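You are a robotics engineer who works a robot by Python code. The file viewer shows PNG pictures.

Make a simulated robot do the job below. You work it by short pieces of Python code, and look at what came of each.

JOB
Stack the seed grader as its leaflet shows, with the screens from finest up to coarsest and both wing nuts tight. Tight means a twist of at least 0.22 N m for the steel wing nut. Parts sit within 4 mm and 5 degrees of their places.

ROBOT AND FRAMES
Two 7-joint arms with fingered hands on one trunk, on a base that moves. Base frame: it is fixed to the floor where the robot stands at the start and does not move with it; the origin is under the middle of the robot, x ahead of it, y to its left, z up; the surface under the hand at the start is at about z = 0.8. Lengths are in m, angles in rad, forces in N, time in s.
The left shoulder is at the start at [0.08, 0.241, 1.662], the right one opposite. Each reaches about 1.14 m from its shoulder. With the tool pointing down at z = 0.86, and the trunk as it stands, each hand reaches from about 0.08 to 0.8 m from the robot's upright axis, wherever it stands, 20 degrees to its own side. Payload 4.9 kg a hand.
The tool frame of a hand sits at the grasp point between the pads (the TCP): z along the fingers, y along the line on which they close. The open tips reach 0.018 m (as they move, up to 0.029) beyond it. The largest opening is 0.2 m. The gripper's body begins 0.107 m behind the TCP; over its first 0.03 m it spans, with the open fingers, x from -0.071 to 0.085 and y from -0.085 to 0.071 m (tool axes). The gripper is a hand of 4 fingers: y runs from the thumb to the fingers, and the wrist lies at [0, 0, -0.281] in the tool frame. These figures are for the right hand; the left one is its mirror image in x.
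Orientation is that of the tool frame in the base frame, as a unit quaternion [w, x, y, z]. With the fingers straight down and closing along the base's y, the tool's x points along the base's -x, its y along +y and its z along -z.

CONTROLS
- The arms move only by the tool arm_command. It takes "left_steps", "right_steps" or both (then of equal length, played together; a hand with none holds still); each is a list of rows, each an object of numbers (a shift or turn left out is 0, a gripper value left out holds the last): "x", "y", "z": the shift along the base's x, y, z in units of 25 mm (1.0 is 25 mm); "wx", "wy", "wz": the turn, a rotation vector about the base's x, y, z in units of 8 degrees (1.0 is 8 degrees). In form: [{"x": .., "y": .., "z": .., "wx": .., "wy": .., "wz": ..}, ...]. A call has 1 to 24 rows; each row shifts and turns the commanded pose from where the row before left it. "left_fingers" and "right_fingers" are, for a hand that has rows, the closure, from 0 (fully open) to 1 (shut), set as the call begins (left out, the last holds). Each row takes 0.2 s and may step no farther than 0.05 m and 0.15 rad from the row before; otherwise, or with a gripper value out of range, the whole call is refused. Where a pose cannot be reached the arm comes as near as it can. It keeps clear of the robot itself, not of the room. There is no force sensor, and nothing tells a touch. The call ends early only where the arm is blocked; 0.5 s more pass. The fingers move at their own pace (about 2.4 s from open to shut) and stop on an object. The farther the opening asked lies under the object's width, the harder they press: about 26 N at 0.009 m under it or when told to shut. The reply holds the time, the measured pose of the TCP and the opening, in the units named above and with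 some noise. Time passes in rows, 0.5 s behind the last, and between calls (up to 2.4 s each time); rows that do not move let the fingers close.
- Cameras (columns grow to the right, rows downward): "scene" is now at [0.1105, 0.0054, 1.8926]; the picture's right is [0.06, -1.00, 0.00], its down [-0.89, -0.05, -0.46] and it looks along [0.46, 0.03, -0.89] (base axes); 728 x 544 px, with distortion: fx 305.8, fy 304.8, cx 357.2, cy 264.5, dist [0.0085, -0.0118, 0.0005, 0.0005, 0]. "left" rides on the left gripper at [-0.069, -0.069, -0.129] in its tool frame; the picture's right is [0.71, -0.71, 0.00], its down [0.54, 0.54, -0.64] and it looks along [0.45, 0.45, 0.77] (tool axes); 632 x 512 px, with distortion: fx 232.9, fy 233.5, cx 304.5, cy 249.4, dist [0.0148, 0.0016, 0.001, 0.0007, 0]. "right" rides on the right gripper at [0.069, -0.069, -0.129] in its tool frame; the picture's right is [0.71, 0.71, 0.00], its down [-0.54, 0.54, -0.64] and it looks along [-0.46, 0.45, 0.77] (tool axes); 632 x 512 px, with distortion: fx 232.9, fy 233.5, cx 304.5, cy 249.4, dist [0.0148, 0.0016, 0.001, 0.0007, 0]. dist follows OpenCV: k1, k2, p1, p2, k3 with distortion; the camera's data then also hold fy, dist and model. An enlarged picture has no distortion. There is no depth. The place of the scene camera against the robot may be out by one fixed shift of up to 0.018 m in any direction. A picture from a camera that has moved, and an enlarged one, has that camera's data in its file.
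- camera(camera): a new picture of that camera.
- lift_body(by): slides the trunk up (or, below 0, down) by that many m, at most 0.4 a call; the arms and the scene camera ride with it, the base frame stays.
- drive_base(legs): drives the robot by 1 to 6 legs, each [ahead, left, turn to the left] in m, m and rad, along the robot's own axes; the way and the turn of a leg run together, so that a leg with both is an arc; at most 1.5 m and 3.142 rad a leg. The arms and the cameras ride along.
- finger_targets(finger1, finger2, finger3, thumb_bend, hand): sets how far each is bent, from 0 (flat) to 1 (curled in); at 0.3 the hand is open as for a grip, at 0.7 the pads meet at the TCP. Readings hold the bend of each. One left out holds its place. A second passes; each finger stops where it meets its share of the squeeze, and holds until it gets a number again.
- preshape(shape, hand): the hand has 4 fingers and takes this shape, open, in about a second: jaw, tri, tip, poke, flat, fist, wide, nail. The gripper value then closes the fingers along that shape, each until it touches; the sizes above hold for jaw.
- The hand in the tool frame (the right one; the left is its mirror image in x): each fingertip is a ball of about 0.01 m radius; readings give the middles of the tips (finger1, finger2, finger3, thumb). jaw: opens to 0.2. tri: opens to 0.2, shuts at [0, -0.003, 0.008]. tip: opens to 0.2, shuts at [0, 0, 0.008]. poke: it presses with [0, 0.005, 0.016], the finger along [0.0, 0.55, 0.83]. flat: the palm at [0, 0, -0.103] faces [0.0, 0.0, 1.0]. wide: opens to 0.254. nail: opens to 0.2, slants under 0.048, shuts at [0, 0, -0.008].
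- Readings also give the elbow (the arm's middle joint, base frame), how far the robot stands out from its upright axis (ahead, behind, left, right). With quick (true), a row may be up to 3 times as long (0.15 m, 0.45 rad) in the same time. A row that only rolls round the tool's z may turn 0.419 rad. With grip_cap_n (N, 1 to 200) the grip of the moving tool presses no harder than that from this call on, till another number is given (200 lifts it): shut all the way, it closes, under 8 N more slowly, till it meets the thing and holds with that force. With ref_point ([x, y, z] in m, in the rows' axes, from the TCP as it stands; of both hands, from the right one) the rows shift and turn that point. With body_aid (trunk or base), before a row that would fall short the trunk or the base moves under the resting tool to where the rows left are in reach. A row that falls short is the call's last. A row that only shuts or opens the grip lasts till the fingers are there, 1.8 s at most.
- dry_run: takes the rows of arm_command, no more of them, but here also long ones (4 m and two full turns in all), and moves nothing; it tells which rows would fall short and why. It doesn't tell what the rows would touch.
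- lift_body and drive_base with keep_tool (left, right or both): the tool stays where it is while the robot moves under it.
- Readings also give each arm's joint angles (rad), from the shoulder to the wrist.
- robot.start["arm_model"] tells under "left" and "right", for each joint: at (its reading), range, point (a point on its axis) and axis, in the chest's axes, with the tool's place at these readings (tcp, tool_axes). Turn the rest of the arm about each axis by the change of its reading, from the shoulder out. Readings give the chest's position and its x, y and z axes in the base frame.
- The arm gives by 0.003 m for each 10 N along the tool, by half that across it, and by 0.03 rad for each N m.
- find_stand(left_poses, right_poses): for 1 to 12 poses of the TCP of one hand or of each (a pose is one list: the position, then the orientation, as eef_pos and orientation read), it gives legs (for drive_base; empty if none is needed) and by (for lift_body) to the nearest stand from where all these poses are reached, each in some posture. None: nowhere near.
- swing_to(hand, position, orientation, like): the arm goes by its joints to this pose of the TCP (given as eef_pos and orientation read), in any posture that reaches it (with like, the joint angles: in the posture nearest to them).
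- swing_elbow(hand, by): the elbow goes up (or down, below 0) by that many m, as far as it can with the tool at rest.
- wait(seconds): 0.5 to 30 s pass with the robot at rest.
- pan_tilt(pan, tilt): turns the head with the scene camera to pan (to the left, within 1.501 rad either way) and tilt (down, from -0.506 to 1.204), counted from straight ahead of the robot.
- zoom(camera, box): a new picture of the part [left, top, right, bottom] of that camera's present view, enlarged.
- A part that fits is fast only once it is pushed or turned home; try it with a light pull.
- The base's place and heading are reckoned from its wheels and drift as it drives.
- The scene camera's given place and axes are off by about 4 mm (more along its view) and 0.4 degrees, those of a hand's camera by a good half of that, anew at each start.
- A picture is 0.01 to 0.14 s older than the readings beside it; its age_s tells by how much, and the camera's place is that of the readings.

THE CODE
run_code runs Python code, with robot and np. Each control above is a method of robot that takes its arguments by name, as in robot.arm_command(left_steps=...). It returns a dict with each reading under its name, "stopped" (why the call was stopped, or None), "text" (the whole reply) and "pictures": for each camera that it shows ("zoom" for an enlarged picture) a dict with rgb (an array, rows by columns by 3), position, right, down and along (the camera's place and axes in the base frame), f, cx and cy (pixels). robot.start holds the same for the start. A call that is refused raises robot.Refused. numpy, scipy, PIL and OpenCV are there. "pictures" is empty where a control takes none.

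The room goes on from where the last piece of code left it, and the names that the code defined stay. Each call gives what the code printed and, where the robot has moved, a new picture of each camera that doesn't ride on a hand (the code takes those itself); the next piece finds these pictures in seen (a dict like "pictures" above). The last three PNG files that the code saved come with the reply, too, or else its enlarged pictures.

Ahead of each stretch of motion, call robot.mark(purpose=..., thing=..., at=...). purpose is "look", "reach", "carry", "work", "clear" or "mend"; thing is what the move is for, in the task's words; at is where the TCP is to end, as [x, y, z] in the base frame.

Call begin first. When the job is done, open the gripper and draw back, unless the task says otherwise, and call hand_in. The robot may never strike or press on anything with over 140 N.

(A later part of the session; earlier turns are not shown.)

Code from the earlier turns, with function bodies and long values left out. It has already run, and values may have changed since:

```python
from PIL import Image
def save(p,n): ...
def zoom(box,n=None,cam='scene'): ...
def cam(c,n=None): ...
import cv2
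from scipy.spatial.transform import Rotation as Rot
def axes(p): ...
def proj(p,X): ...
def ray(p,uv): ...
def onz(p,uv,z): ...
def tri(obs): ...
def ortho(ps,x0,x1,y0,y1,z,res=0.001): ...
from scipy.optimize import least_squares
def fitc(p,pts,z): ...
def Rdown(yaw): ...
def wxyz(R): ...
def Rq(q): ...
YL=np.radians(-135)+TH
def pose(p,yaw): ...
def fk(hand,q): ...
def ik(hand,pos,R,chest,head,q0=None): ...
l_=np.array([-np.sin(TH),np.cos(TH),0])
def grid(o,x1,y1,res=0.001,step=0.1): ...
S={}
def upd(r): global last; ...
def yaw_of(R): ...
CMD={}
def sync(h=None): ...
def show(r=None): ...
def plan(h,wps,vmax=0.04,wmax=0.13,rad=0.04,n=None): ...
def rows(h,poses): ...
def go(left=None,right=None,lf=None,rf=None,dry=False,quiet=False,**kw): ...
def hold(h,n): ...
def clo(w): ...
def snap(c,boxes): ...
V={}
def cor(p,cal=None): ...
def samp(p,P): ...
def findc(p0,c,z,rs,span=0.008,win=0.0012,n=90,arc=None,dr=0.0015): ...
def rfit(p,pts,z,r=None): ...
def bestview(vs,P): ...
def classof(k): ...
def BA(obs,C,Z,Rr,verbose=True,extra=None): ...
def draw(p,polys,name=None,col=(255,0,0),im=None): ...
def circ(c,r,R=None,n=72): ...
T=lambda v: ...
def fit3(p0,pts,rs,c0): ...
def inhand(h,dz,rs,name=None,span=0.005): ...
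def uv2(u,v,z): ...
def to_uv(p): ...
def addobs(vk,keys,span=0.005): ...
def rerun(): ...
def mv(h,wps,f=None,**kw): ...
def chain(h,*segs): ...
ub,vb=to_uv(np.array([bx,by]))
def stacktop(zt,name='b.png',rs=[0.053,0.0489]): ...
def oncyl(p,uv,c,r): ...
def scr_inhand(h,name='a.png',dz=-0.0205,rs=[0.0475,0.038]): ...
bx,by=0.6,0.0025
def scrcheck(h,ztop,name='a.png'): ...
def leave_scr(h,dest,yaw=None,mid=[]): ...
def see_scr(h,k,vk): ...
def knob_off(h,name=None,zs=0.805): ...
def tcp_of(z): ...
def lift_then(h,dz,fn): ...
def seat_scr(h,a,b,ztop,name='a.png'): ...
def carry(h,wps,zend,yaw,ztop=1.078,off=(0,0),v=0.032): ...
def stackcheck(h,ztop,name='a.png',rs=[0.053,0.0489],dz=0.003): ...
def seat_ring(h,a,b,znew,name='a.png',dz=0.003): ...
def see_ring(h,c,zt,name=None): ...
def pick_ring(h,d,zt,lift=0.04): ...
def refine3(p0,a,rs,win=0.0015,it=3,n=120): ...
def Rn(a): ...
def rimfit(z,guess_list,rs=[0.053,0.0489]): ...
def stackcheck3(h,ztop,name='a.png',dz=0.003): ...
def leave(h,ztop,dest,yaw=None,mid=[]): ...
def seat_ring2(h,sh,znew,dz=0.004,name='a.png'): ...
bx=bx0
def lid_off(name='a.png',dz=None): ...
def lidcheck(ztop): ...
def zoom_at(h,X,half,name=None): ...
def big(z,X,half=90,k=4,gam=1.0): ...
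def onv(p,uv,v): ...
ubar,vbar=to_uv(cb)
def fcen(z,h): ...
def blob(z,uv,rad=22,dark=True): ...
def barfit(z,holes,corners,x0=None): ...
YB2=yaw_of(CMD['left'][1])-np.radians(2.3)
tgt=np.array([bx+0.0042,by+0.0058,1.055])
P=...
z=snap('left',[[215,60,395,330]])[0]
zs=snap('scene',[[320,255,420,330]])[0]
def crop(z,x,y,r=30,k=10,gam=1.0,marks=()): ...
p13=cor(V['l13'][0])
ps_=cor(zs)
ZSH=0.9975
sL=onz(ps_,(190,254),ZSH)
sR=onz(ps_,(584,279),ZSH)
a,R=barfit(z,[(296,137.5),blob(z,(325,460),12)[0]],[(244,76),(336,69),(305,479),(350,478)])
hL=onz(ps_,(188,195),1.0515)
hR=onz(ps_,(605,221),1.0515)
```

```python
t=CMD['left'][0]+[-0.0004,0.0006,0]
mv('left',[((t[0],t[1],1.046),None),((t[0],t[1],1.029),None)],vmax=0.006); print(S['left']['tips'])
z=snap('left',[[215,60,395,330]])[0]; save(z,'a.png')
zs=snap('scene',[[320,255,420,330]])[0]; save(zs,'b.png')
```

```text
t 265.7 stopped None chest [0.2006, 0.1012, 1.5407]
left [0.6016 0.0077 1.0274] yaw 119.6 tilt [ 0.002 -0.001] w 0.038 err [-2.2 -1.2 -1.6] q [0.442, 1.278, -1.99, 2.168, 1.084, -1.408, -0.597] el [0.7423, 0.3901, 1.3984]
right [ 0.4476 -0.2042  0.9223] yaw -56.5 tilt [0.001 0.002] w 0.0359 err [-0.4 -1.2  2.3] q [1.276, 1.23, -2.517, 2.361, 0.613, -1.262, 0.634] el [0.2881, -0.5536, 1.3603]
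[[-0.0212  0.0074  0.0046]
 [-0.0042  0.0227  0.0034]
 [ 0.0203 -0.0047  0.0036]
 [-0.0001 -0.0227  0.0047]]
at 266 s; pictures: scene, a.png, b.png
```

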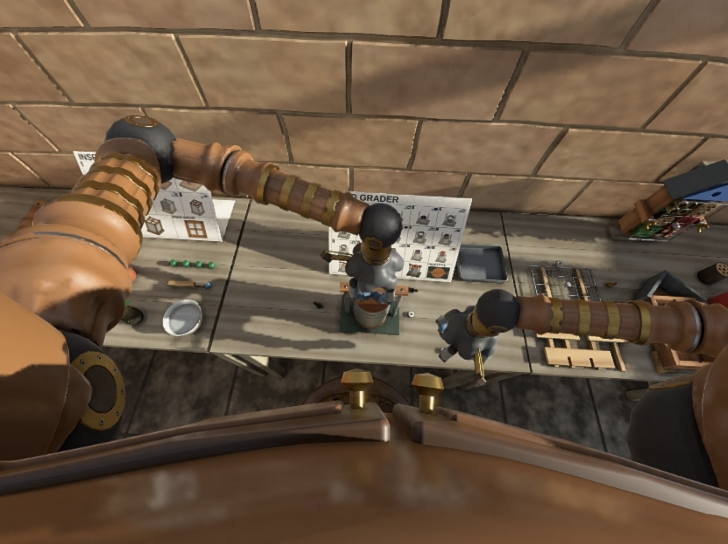

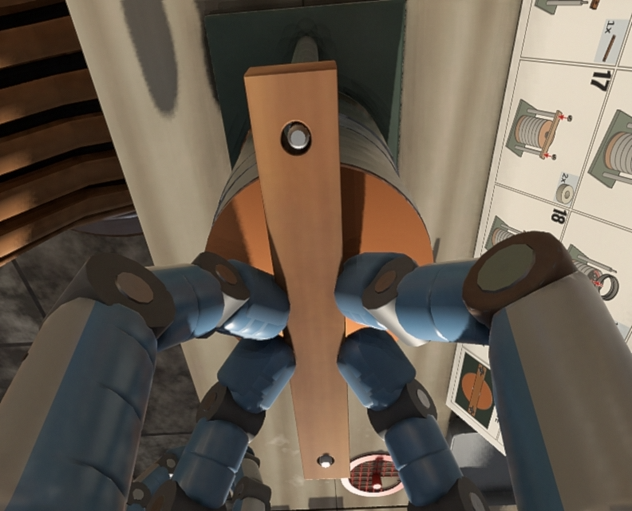

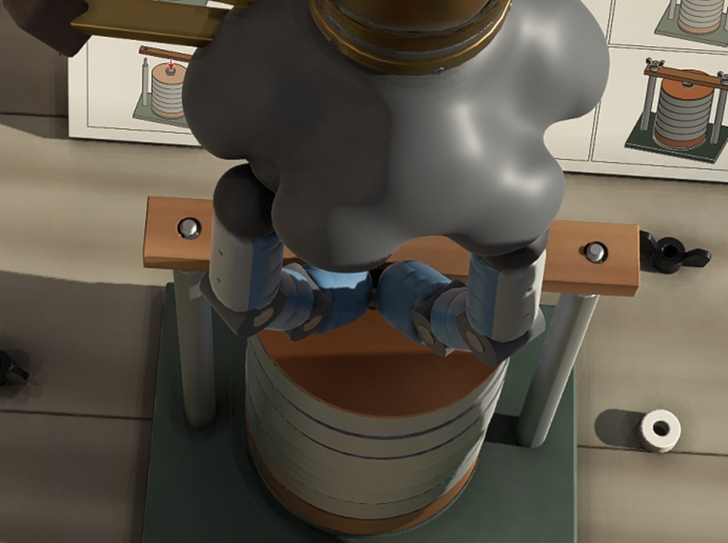

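```python
t=CMD['left'][0].copy()
mv('left',[((t[0],t[1],1.0125),None)],vmax=0.008); print(S['left']['tips'])
robot.mark(purpose='clear',thing='cross bar',at=[float(a) for a in uv2(0.61,0.47,1.0)])
go(left=hold('left',2),lf=clo(0.062),quiet=True); print(S['left']['w'])
z=snap('left',[[215,60,395,330]])[0]; save(z,'a.png'); V['l18']=[z]
```

```text
t 267.1 stopped None chest [0.2006, 0.1012, 1.5407]
left [0.6018 0.0072 1.0126] yaw 119.6 tilt [-0.001 -0.002] w 0.0382 err [-2.  -1.7  0.1] q [0.442, 1.258, -2.014, 2.145, 1.058, -1.393, -0.604] el [0.7382, 0.3883, 1.387]
right [ 0.4476 -0.2041  0.9223] yaw -56.5 tilt [0.001 0.002] w 0.0359 err [-0.4 -1.1  2.3] q [1.276, 1.23, -2.517, 2.361, 0.613, -1.262, 0.632] el [0.2881, -0.5536, 1.3603]
[[-0.0212  0.0074  0.0046]
 [-0.0042  0.0227  0.0034]
 [ 0.0203 -0.0047  0.0036]
 [-0.0001 -0.0227  0.0047]]
0.0615
at 269 s; pictures: scene, a.png
```

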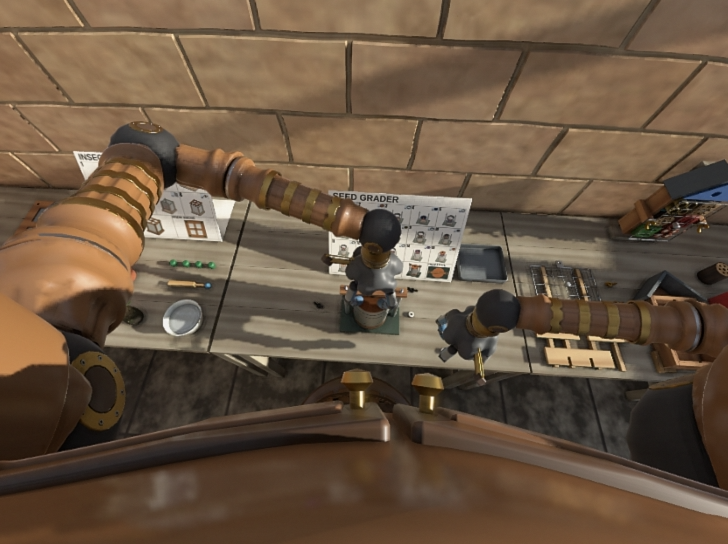

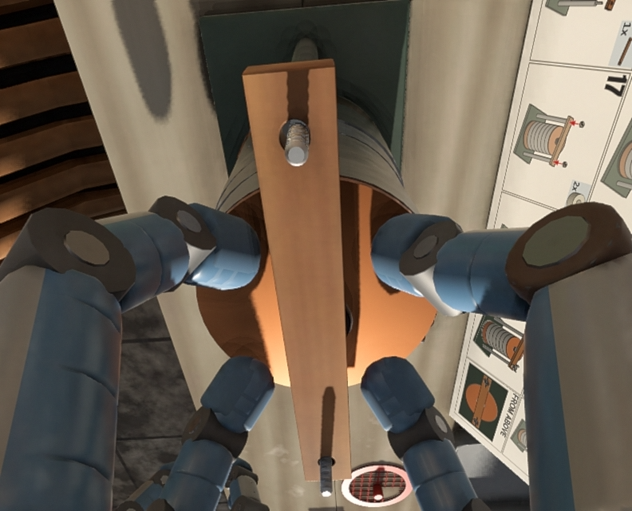

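```python
YNL=YL+np.radians(143.1-168.5)
t=CMD['left'][0]
P=chain('left',([((t[0],t[1],1.052),None),(uv2(ub+0.003,vb+0.04,1.066),None),(uv2(0.595,0.32,1.06),yaw_of(CMD['left'][1])+0.5),(uv2(0.60,0.47,0.93),YNL)],{}))
go(left=P)
robot.mark(purpose='reach',thing='first spacer',at=[0.4504,-0.205,0.812])
r=upd(robot.preshape(shape='nail',hand='right')); print(r['right_fingertips'],r['right_width'],r['right_bend'])
p=cam('right','a.png'); zs=snap('scene',[[410,270,560,410]])[0]; save(zs,'b.png')
zs=snap('scene',[[320,255,420,330]])[0]; save(zs,'c.png')
```

```text
t 272.3 stopped None chest [0.1999, 0.1036, 1.5395]
left [0.6801 0.3417 0.9322] yaw -171.5 tilt [0.004 0.002] w 0.0611 err [-1.6  0.7  2.2] q [1.346, 1.255, -2.26, 2.157, 0.883, -1.232, -0.173] el [0.5229, 0.6914, 1.3771]
right [ 0.4483 -0.2029  0.9235] yaw -56.5 tilt [0.001 0.002] w 0.0359 err [0.3 0.1 3.5] q [1.276, 1.234, -2.513, 2.363, 0.618, -1.264, 0.632] el [0.2891, -0.5562, 1.362]
[[0.1408, -0.0001, -0.0094], [0.0005, 0.1074, 0.0093], [-0.1429, -0.0004, -0.0104], [-0.0001, -0.1074, 0.0095]] 0.1907 [0.0, 0.31, 0.0, 0.32]
at 273 s; pictures: scene, a.png, b.png, c.png
```

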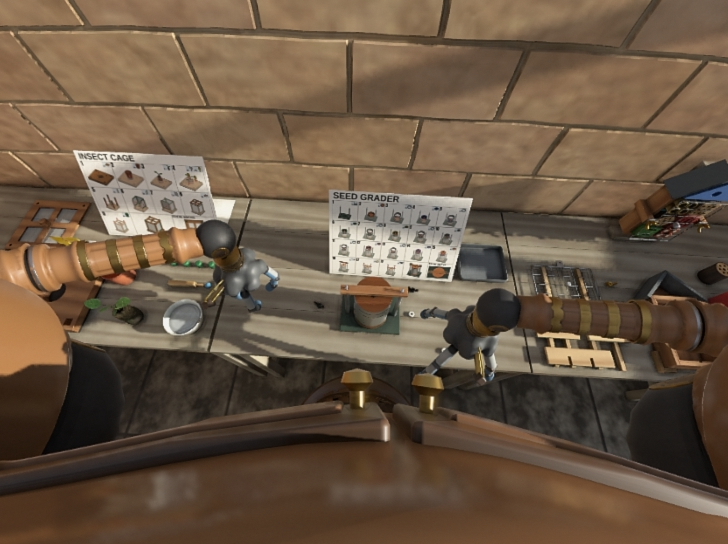

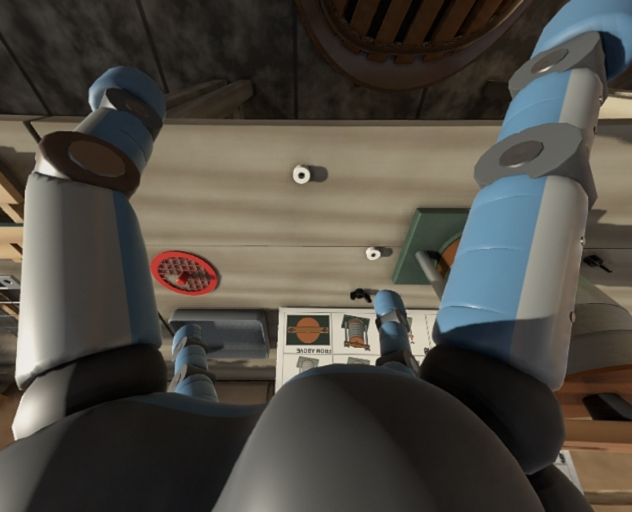

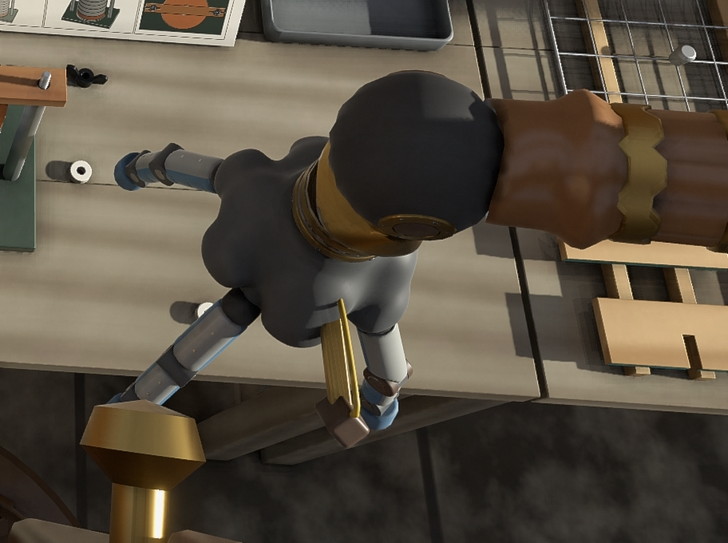

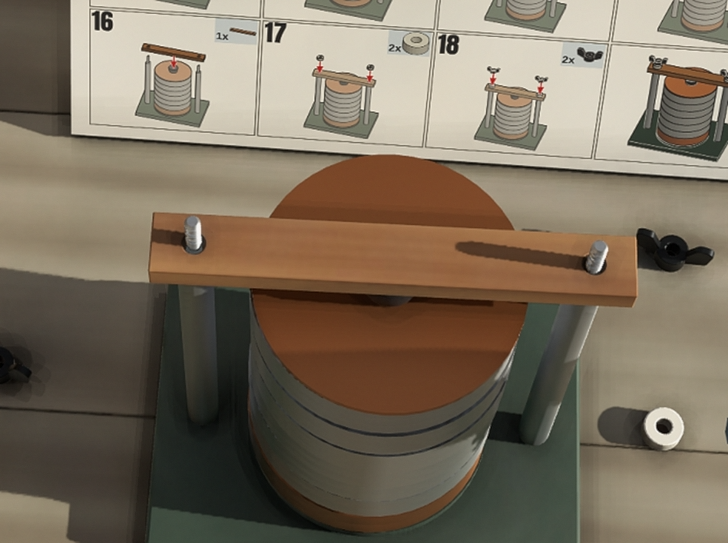

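```python
def ringblob(z,X,rad=70,thr=None):
    """centre of the white top face of a spacer near the 3D point X, from its outer edge and hole"""
    f=findc(z,X,X[2],[0.0089,0.0038],span=0.005,win=0.0007,dr=0.0,n=60); p=cor(z)
    ds=[onz(p,e,X[2]).reshape(-1,3)[:,:2] for e in f[3]]
    g=lambda b:np.concatenate([(np.linalg.norm(d-b,axis=1)-r)*1000 for d,r in zip(ds,[0.0089,0.0038])])
    b=least_squares(g,f[0],loss='cauchy',f_scale=0.15,x_scale=0.001).x
    return np.r_[b,X[2]],np.mean(abs(g(b))<0.3)
z=zoom_at('right',[0.4504,-0.205,0.809],53); X,q=ringblob(z,np.array([0.4504,-0.205,0.809])); d=X-fcen(z,'right'); print(X,q,d)
t=CMD['right'][0]+np.r_[d[:2],0]
P=chain('right',([((t[0],t[1],0.835),None)],dict(n=10)))
go(right=P,rf=clo(0.028)); print(S['right']['tips'],last['right_bend'])
z=snap('right',[[235,150,375,290]])[0]; X,q=ringblob(z,X); print(X,q,np.round((X-fcen(z,'right'))*1000,1))
T=lambda v,z=z:fcen(z,'right')+S['right']['R'].apply(v)
draw(z,[circ(X,0.0089),circ(T(S['right']['tips'][1]),0.01),circ(T(S['right']['tips'][3]),0.01)],'a.png'); p=cam('right','b.png')
```

```text
[ 0.4513 -0.2048  0.809 ] 0.8596491228070176 [ 0.0019 -0.0017 -0.1147]
t 275.8 stopped None chest [0.2002, 0.1027, 1.5422]
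left [0.6802 0.3418 0.9321] yaw -171.5 tilt [0.004 0.002] w 0.0611 err [-1.5  0.8  2.1] q [1.346, 1.253, -2.262, 2.152, 0.881, -1.23, -0.175] el [0.5235, 0.6922, 1.3782]
right [ 0.4498 -0.2036  0.8367] yaw -56.5 tilt [0.001 0.002] w 0.0534 err [-0.1  1.1  1.7] q [1.41, 1.045, -2.566, 2.157, 0.522, -1.234, 0.443] el [0.2332, -0.5161, 1.2868]
[[ 0.1452 -0.0001 -0.0127]
 [-0.0008  0.0321 -0.0063]
 [-0.1465  0.0003 -0.0142]
 [ 0.0004 -0.0427  0.0027]] [0.0, 0.66, 0.0, 0.54]
[ 0.4509 -0.2045  0.809 ] 0.8547008547008547 [ -0.   -0.6 -28.6]
at 276 s; pictures: scene, a.png, b.png
```

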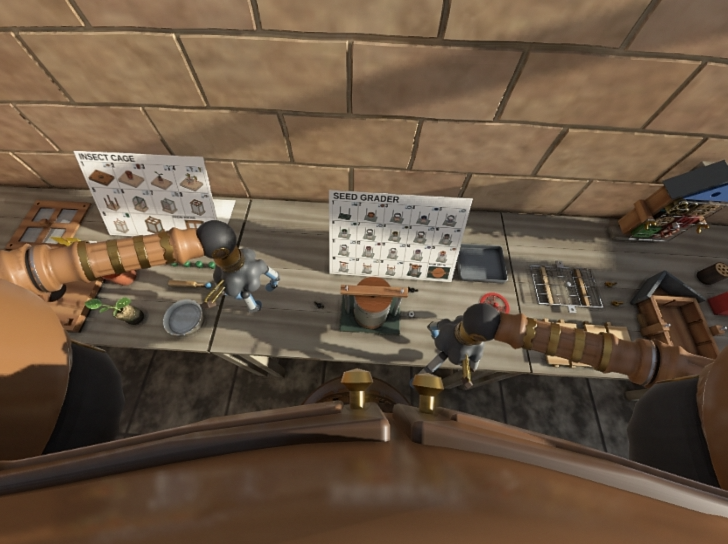

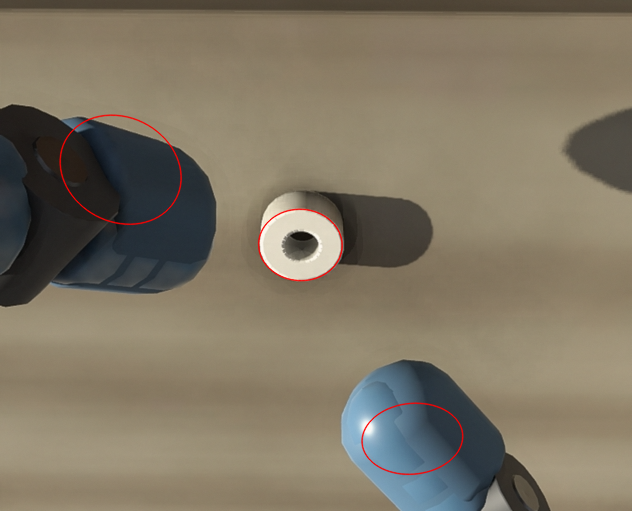

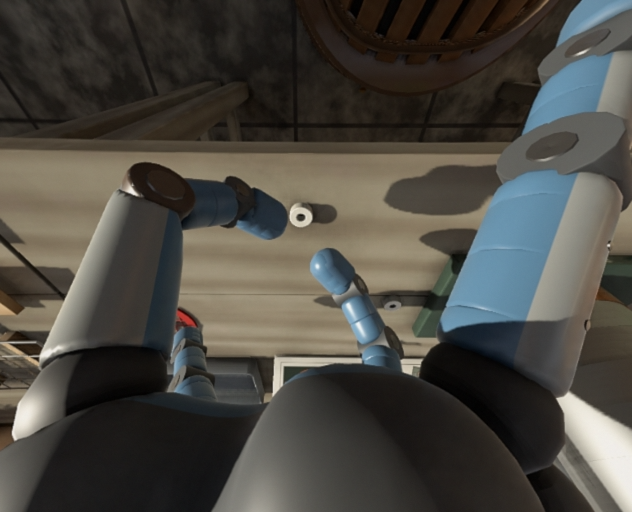

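```python
r=upd(robot.wait(seconds=0.5)); print(S['right']['w'],S['right']['tips'],last['right_bend'])
z=snap('right',[[235,150,375,290]])[0]; X,q=ringblob(z,X); print(X,q,np.round((X-fcen(z,'right'))*1000,1))
def ball(z,P,r=0.01):
    p=cor(z); d=P-p['position']; d/=np.linalg.norm(d); R=Rot.align_vectors([d],[[0,0,1]])[0]; return circ(P,r,R)
T=lambda v,z=z:fcen(z,'right')+S['right']['R'].apply(v)
draw(z,[circ(X,0.0089),ball(z,T(S['right']['tips'][1])),ball(z,T(S['right']['tips'][3]))],'a.png');
```

```text
0.0275 [[ 0.142  -0.0004 -0.009 ]
 [ 0.0001  0.0181 -0.0104]
 [-0.1425 -0.0004 -0.0111]
 [-0.0004 -0.0211 -0.0103]] [0.0, 0.73, 0.0, 0.59]
[ 0.4508 -0.2046  0.809 ] 0.7592592592592593 [ -0.   -0.6 -28.6]
at 277 s; pictures: scene, a.png
```

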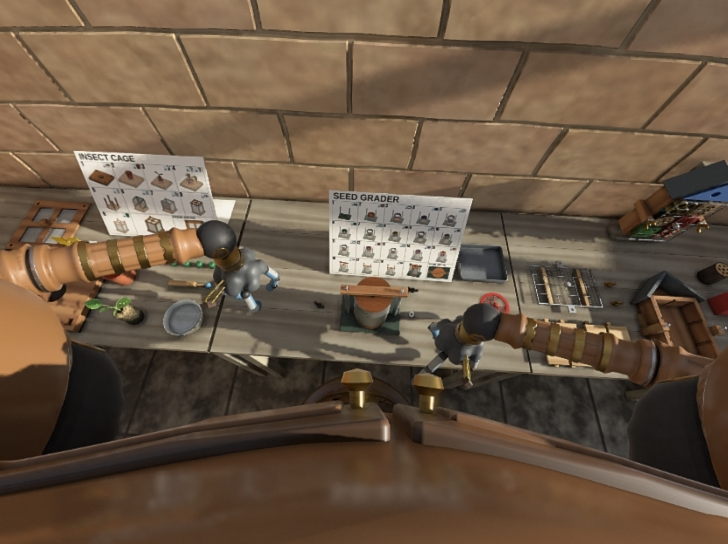

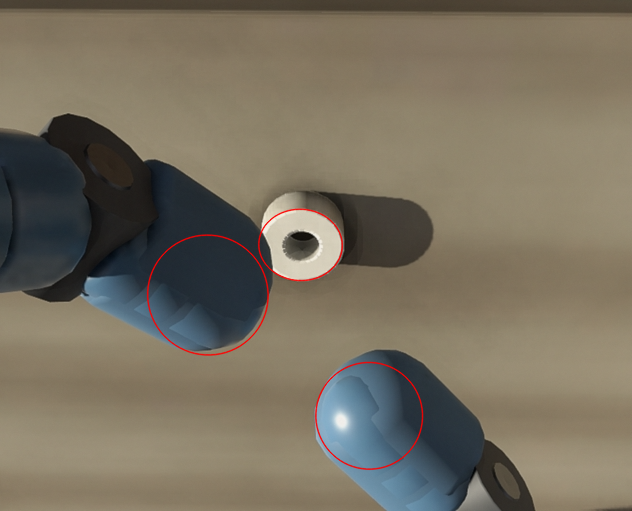

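```python
ty=S['right']['R'].apply([0,1,0])
t=CMD['right'][0]+np.r_[(X-fcen(z,'right'))[:2],0]+0.0013*ty
P=chain('right',([((t[0],t[1],0.816),None)],dict(n=3)),([((t[0],t[1],0.803),None)],dict(vmax=0.005)))
go(right=P,rf=clo(0.036)); print(S['right']['tips'],last['right_bend'])
z=snap('right',[[235,150,375,290]])[0]; print(tcp_of(z))
T=lambda v,z=z:fcen(z,'right')+S['right']['R'].apply(v)
draw(z,[circ(X,0.0089),ball(z,T(S['right']['tips'][1])),ball(z,T(S['right']['tips'][3]))],'a.png');
```

```text
t 280.0 stopped None chest [0.1997, 0.103, 1.5426]
left [0.6801 0.342  0.9321] yaw -171.5 tilt [0.004 0.002] w 0.0611 err [-1.6  1.   2.1] q [1.346, 1.253, -2.264, 2.15, 0.881, -1.229, -0.175] el [0.5235, 0.6922, 1.3782]
right [ 0.4523 -0.2058  0.8056] yaw -56.3 tilt [0.001 0.002] w 0.0358 err [ 1.3 -1.3  2.6] q [1.66, 0.876, -2.566, 2.072, 0.447, -1.307, 0.176] el [0.1555, -0.4617, 1.2292]
[[ 0.1462  0.0004 -0.013 ]
 [ 0.0001  0.028  -0.0084]
 [-0.1457 -0.0001 -0.0129]
 [-0.0004 -0.0282 -0.0085]] [0.0, 0.68, 0.0, 0.58]
[ 0.4522 -0.2031  0.8059]
at 280 s; pictures: scene, a.png
```

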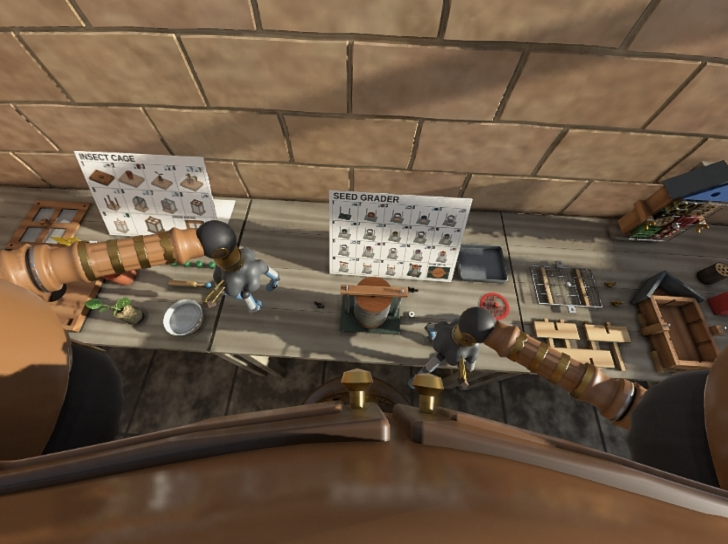

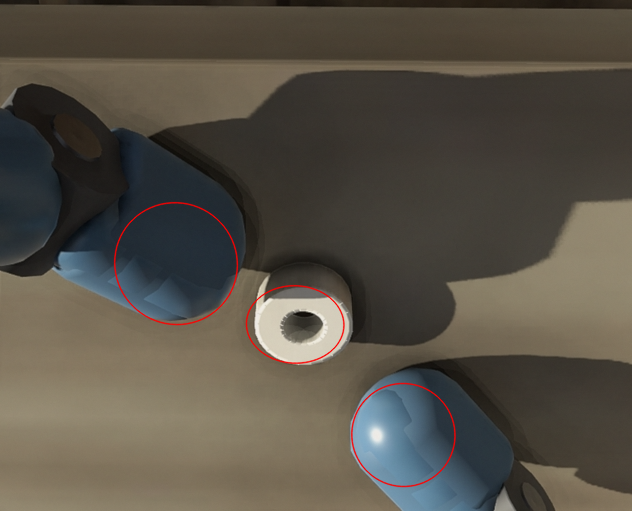

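```python
t=CMD['right'][0]+[0,0,-0.004]
go(right=[(t,CMD['right'][1])]); print(S['right']['tips'])
robot.mark(purpose='carry',thing='first spacer',at=[0.6147,0.075,1.012])
go(right=hold('right',5),rf=1.0,grip_cap_n=5); print(S['right']['tips'])
z=snap('right',[[235,150,375,290]])[0]; save(z,'a.png')
```

```text
t 280.3 stopped None chest [0.2, 0.1029, 1.5426]
left [0.6803 0.3417 0.932 ] yaw -171.5 tilt [0.004 0.002] w 0.0611 err [-1.4  0.7  2. ] q [1.344, 1.253, -2.262, 2.15, 0.881, -1.229, -0.175] el [0.5235, 0.6922, 1.3782]
right [ 0.4526 -0.2059  0.8055] yaw -56.5 tilt [0.    0.004] w 0.0358 err [ 1.6 -1.4  6.5] q [1.66, 0.876, -2.566, 2.072, 0.447, -1.307, 0.178] el [0.1555, -0.4617, 1.2292]
[[ 0.1462  0.0004 -0.013 ]
 [ 0.0001  0.028  -0.0084]
 [-0.1457 -0.0001 -0.0129]
 [-0.0004 -0.0282 -0.0085]]
t 282.7 stopped None chest [0.1997, 0.1031, 1.5426]
left [0.6801 0.3419 0.932 ] yaw -171.5 tilt [0.004 0.002] w 0.0611 err [-1.6  0.9  2. ] q [1.344, 1.251, -2.264, 2.15, 0.881, -1.229, -0.175] el [0.5235, 0.6922, 1.3782]
right [ 0.4525 -0.206   0.8059] yaw -56.5 tilt [ 0.005 -0.003] w 0.01 err [ 1.5 -1.5  6.9] q [1.66, 0.876, -2.567, 2.075, 0.438, -1.312, 0.182] el [0.1555, -0.4617, 1.2292]
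[[ 0.1209  0.0001  0.004 ]
 [-0.0004  0.0162 -0.0079]
 [-0.129  -0.0007 -0.0005]
 [ 0.0003 -0.014  -0.008 ]]
at 283 s; pictures: scene, a.png
```

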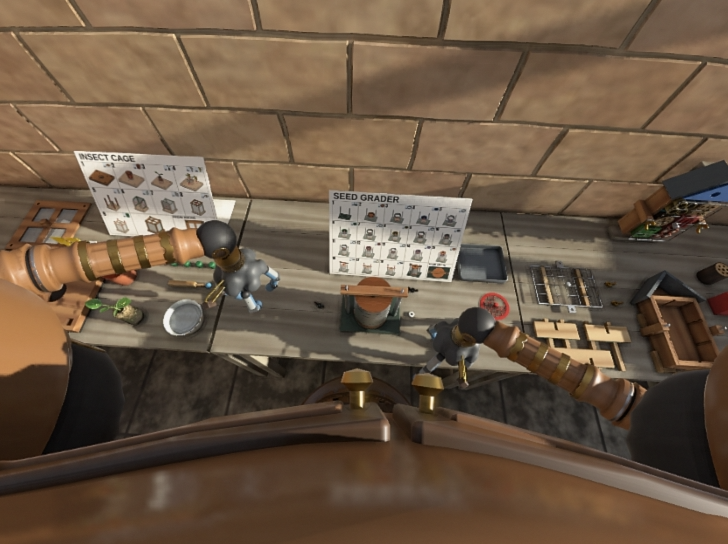

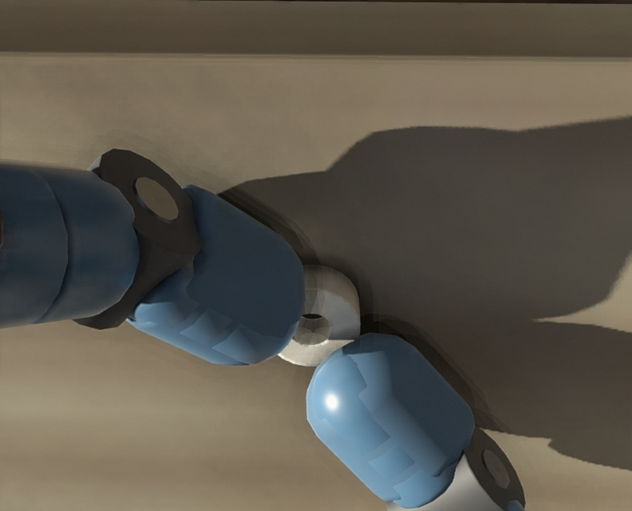

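```python
print(last['text'])
r=upd(robot.wait(seconds=0.5)); print(S['right']['p'],S['right']['w'],S['right']['tips'],last['right_bend'])
p=cam('right','a.png')
```

```text
t: 282.7
left_eef_pos: [0.6801, 0.3419, 0.932]
left_orientation: [-0.001, 0.997, 0.074, 0.002]
left_width: 0.0611
left_shape: jaw
left_bend: [0.58, 0.58, 0.57, 0.58]
left_fingertips: [[-0.041, 0.0012, 0.0075], [0.0004, 0.0401, 0.0086], [0.0411, 0.0003, 0.0085], [0.0, -0.0399, 0.0075]]
left_joint angles: [1.344, 1.251, -2.264, 2.15, 0.881, -1.229, -0.175]
left_elbow: [0.5235, 0.6922, 1.3782]
right_eef_pos: [0.4525, -0.206, 0.8059]
right_orientation: [0.003, 0.473, 0.881, 0.0]
right_width: 0.01
right_shape: nail
right_bend: [0.22, 0.73, 0.17, 0.63]
right_fingertips: [[0.1209, 0.0001, 0.004], [-0.0004, 0.0162, -0.0079], [-0.129, -0.0007, -0.0005], [0.0003, -0.014, -0.008]]
right_joint angles: [1.66, 0.876, -2.567, 2.075, 0.438, -1.312, 0.182]
right_elbow: [0.1555, -0.4617, 1.2292]
right joints allow a turn about the tool's z of: [2.793, -3.316]
trunk travel left (down, up): [-0.56, 0.28]
robot x, y, heading: [0.1997, 0.1063, -0.198]
stands out: [0.515, 0.3, 0.722, 0.652]
chest position: [0.1997, 0.1031, 1.5426]
chest axes: [[0.98, -0.1991, -0.0021], [0.1991, 0.98, -0.0005], [0.0021, 0.0, 1.0]]
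head pan, tilt: [0.061, 1.091]
[ 0.4524 -0.2061  0.8059] 0.01 [[ 0.1209  0.0001  0.004 ]
 [-0.0004  0.0162 -0.0079]
 [-0.129  -0.0007 -0.0005]
 [ 0.0003 -0.014  -0.008 ]] [0.23, 0.73, 0.17, 0.63]
at 283 s; pictures: scene, a.png
```

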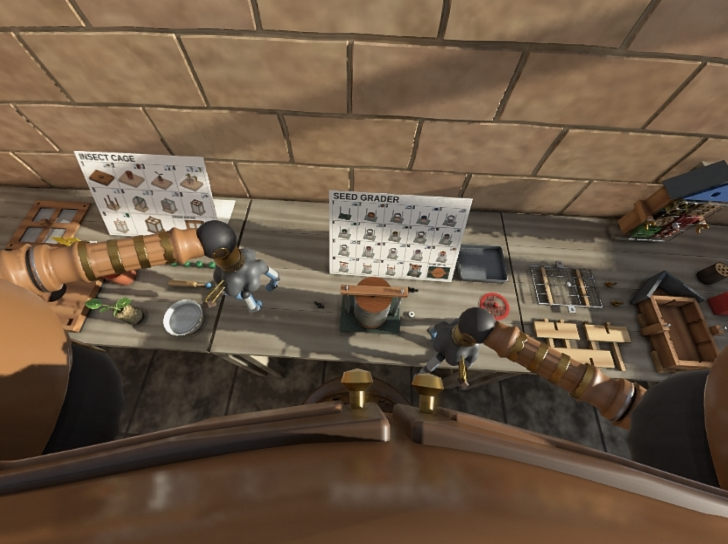

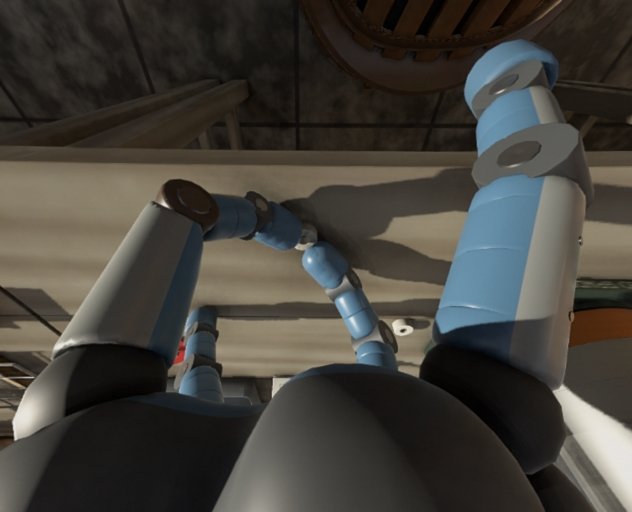

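```python
t=CMD['right'][0].copy(); R0=CMD['right'][1]
go(right=[(t+[0,0,k*0.008],R0) for k in(0.7,1.5,2.5,3.5,4.3)]); print(S['right']['tips'],last['right_bend'])
z=snap('right',[[235,150,375,290]])[0]; save(z,'a.png'); p=cam('right','b.png')
```

```text
t 285.4 stopped None chest [0.2001, 0.1028, 1.5422]
left [0.6802 0.3417 0.932 ] yaw -171.5 tilt [0.004 0.002] w 0.0611 err [-1.5  0.7  2. ] q [1.346, 1.253, -2.262, 2.152, 0.881, -1.23, -0.175] el [0.5235, 0.6922, 1.3782]
right [ 0.4521 -0.2045  0.8401] yaw -56.5 tilt [-0.002  0.005] w 0.0099 err [ 1.1 -0.   6.7] q [1.545, 0.97, -2.541, 2.157, 0.508, -1.311, 0.302] el [0.1896, -0.4945, 1.2599]
[[ 0.121   0.0008  0.0041]
 [-0.0004  0.0162 -0.0079]
 [-0.1224  0.0004  0.0041]
 [ 0.0003 -0.014  -0.008 ]] [0.22, 0.73, 0.22, 0.63]
at 285 s; pictures: scene, a.png, b.png
```

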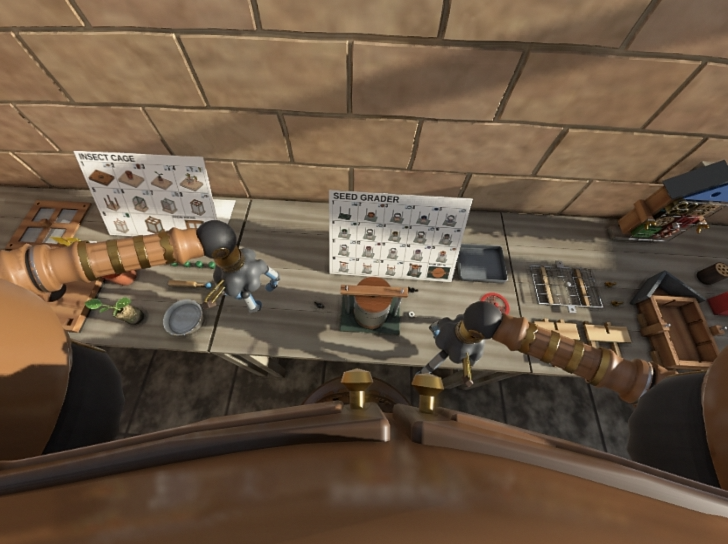

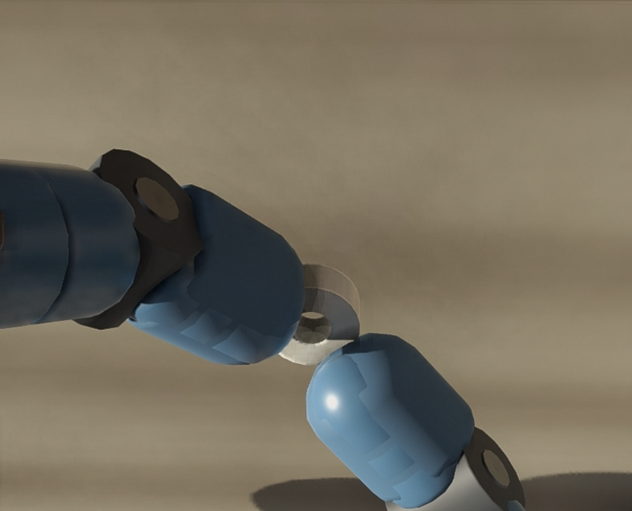

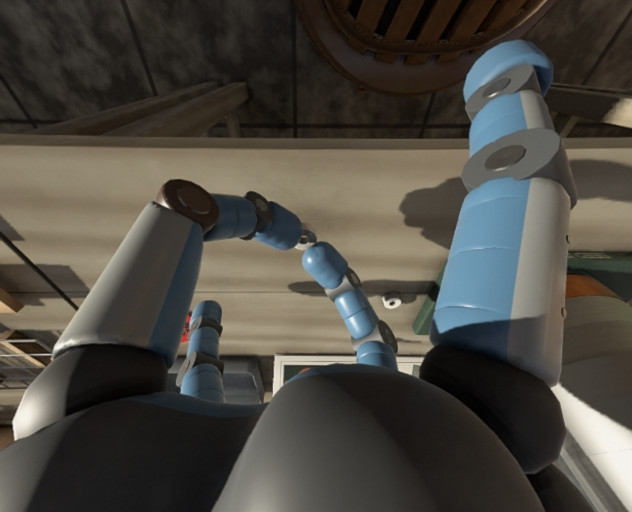

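```python
CMD['right'][0]=CMD['right'][0]+[0,0,0.005]
STL=np.array([0.6152,0.0746,1.027]); STR=np.array([0.5853,-0.0705,1.027])
z_pick=z
P=chain('right',([(uv2(0.485,-0.105,0.90),None),(uv2(0.50,-0.085,1.02),None),(uv2(0.54,-0.03,1.072),None),(uv2(0.58,0.15,1.072),None),((STL[0],STL[1],1.052),None)],dict(vmax=0.026)))
print(len(P)); go(right=P); print(S['right']['tips'])
z=snap('right',[[235,150,375,290]])[0]; save(z,'a.png'); p=cam('right','b.png')
```

```text
21
t 290.1 stopped None chest [0.203, 0.106, 1.542]
left [0.6802 0.342  0.932 ] yaw -171.5 tilt [0.004 0.002] w 0.0611 err [-1.5  1.   2. ] q [1.346, 1.251, -2.265, 2.155, 0.878, -1.23, -0.171] el [0.5211, 0.691, 1.3757]
right [0.6186 0.0765 1.0516] yaw -56.5 tilt [-0.004  0.005] w 0.009 err [ 3.4  1.9 -0.4] q [0.426, 1.011, -1.761, 2.122, 0.998, -1.709, 0.922] el [0.5534, -0.3358, 1.2974]
[[ 0.121   0.0008  0.0041]
 [-0.0005  0.015  -0.0074]
 [-0.1208  0.0006  0.0045]
 [ 0.0003 -0.014  -0.008 ]]
at 290 s; pictures: scene, a.png, b.png
```

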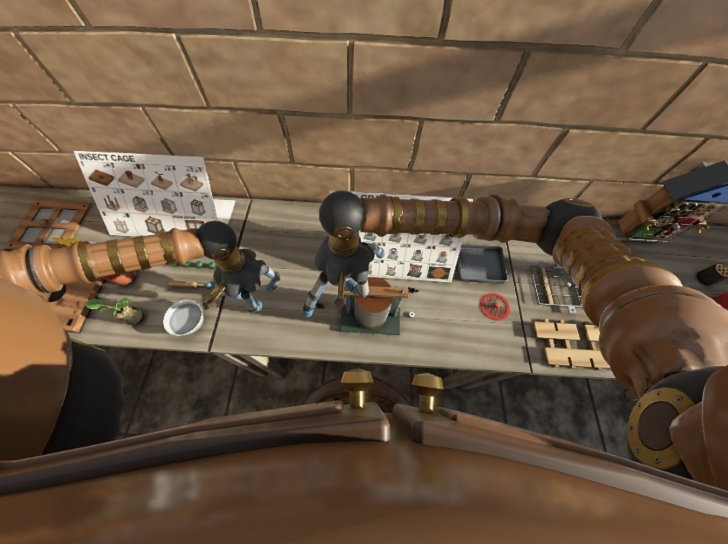

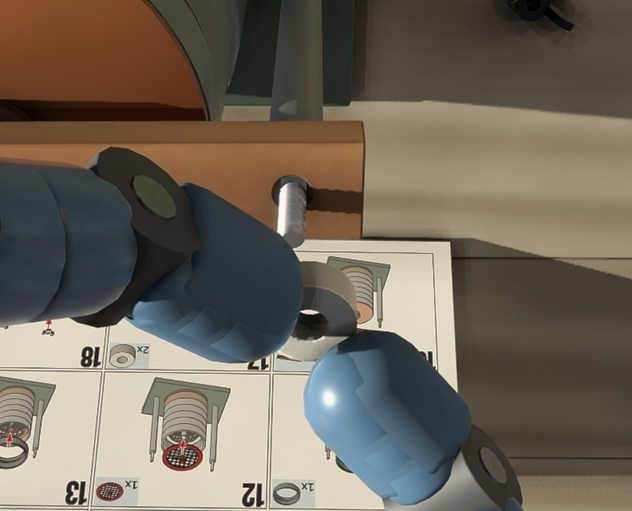

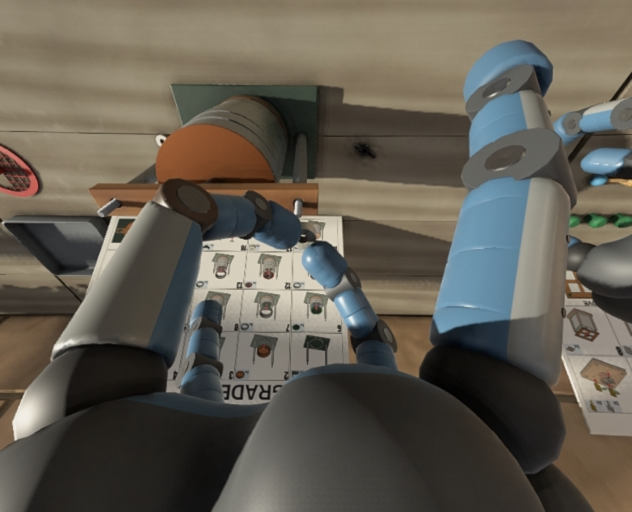

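```python
z=snap('right',[[255,170,361,256]])[0]; p=cor(z); c=tcp_of(z); print(c)
Image.fromarray((255*(z['rgb']/255.)**0.7).astype(np.uint8)).resize((1264,1024),Image.BICUBIC).save('a.png')
zs=snap('scene',[[320,255,420,330]])[0]; save(zs,'b.png')
```

```text
[0.6183 0.0773 1.0529]
at 290 s; pictures: a.png, b.png
```

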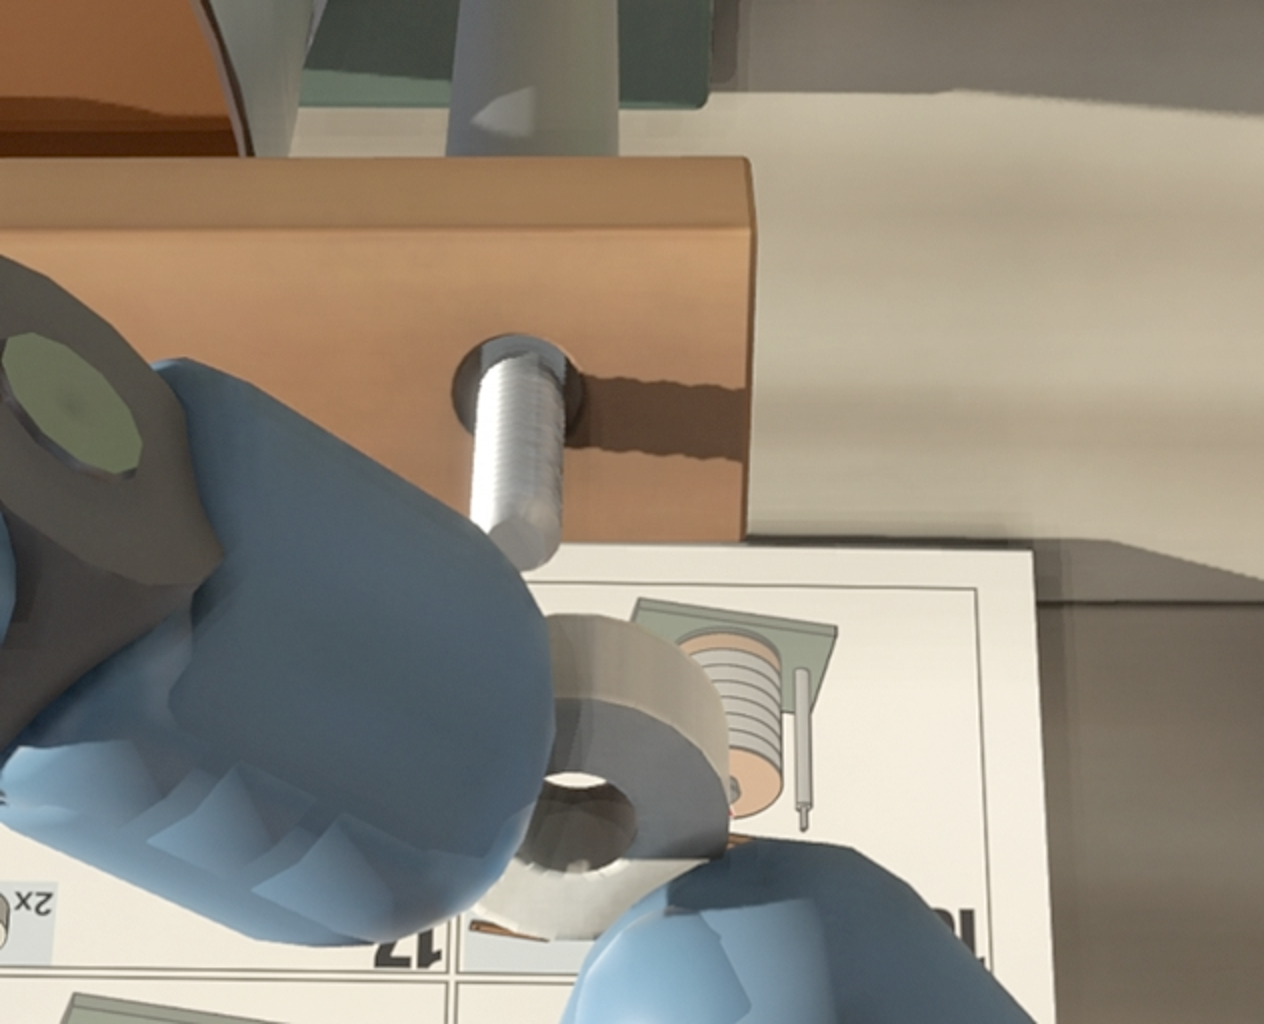

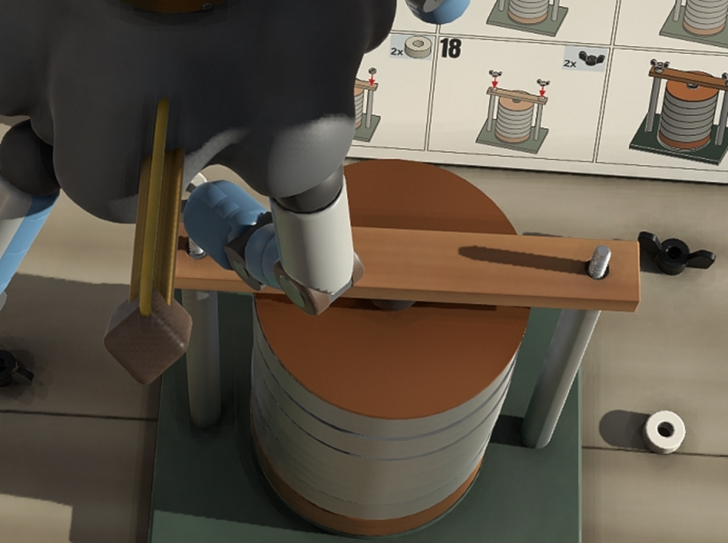

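```python
h2=lambda x,y:((x+0.5)/2-0.5,(y+0.5)/2-0.5)
for zb_ in(1.008,1.010,1.012):
    A=onz(p,h2(751,229),zb_); B=onz(p,h2(745,541),zb_); print(zb_,np.linalg.norm(A-B).round(4),onz(p,h2(518,395),zb_))
for zt in(1.026,1.028,1.030): print('stud',zt,onz(p,h2(517,541),zt))
for dz in(0.001,0.002,0.003):
    cc,r,_=fitc(p,[h2(575,698),h2(575,940),h2(730,830),h2(690,735)],c[2]+dz); print('spacer',dz,cc,r,onz(p,h2(574,822),c[2]+dz),np.linalg.norm(onz(p,h2(578,614),c[2]+dz-0.008)[:2]-cc))
```

```text
1.008 0.0241 [0.616  0.0744 1.008 ]
1.01 0.0238 [0.615  0.0746 1.01  ]
1.012 0.0235 [0.6139 0.0749 1.012 ]
stud 1.026 [0.6168 0.0745 1.026 ]
stud 1.028 [0.6156 0.0748 1.028 ]
stud 1.03 [0.6144 0.0751 1.03  ]
spacer 0.001 [0.6192 0.0783] 0.008678652684888585 [0.619  0.078  1.0539] 0.008942807802280144
spacer 0.002 [0.6184 0.0784] 0.00860994094617166 [0.6183 0.0782 1.0549] 0.008830916046261607
spacer 0.003 [0.6177 0.0786] 0.008541229207448113 [0.6176 0.0783 1.0559] 0.008719024365965958
at 290 s; pictures: none, as the robot has not moved
```

```python
t=CMD['right'][0]+[-0.0032,-0.0036,-0.011]
mv('right',[(t+[0,0,0.004],None),(t,None)],n=3)
z=snap('right',[[255,170,361,256]])[0]; p=cor(z); c=tcp_of(z); print(c)
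sc=onz(p,h2(574,822),c[2]+0.0015); print(sc)
im=draw(z,[circ([sc[0],sc[1],1.009],0.0042),circ([sc[0],sc[1],1.028],0.003),circ(sc,0.0087)],im=(255*(z['rgb']/255.)**0.7).astype(np.uint8))
Image.fromarray(im).resize((1264,1024),Image.BICUBIC).save('a.png')
```

```text
t 291.5 stopped None chest [0.203, 0.1061, 1.542]
left [0.6798 0.3414 0.9313] yaw -171.5 tilt [0.004 0.002] w 0.0611 err [-1.9  0.4  1.3] q [1.346, 1.251, -2.265, 2.155, 0.878, -1.23, -0.171] el [0.5211, 0.691, 1.3757]
right [0.614  0.0725 1.0431] yaw -56.5 tilt [-0.003  0.006] w 0.009 err [2.  1.5 2.1] q [0.447, 1.002, -1.787, 2.128, 0.977, -1.696, 0.916] el [0.5467, -0.3398, 1.2953]
[0.6137 0.0728 1.0437]
[0.614  0.0736 1.0452]
at 292 s; pictures: scene, a.png
```

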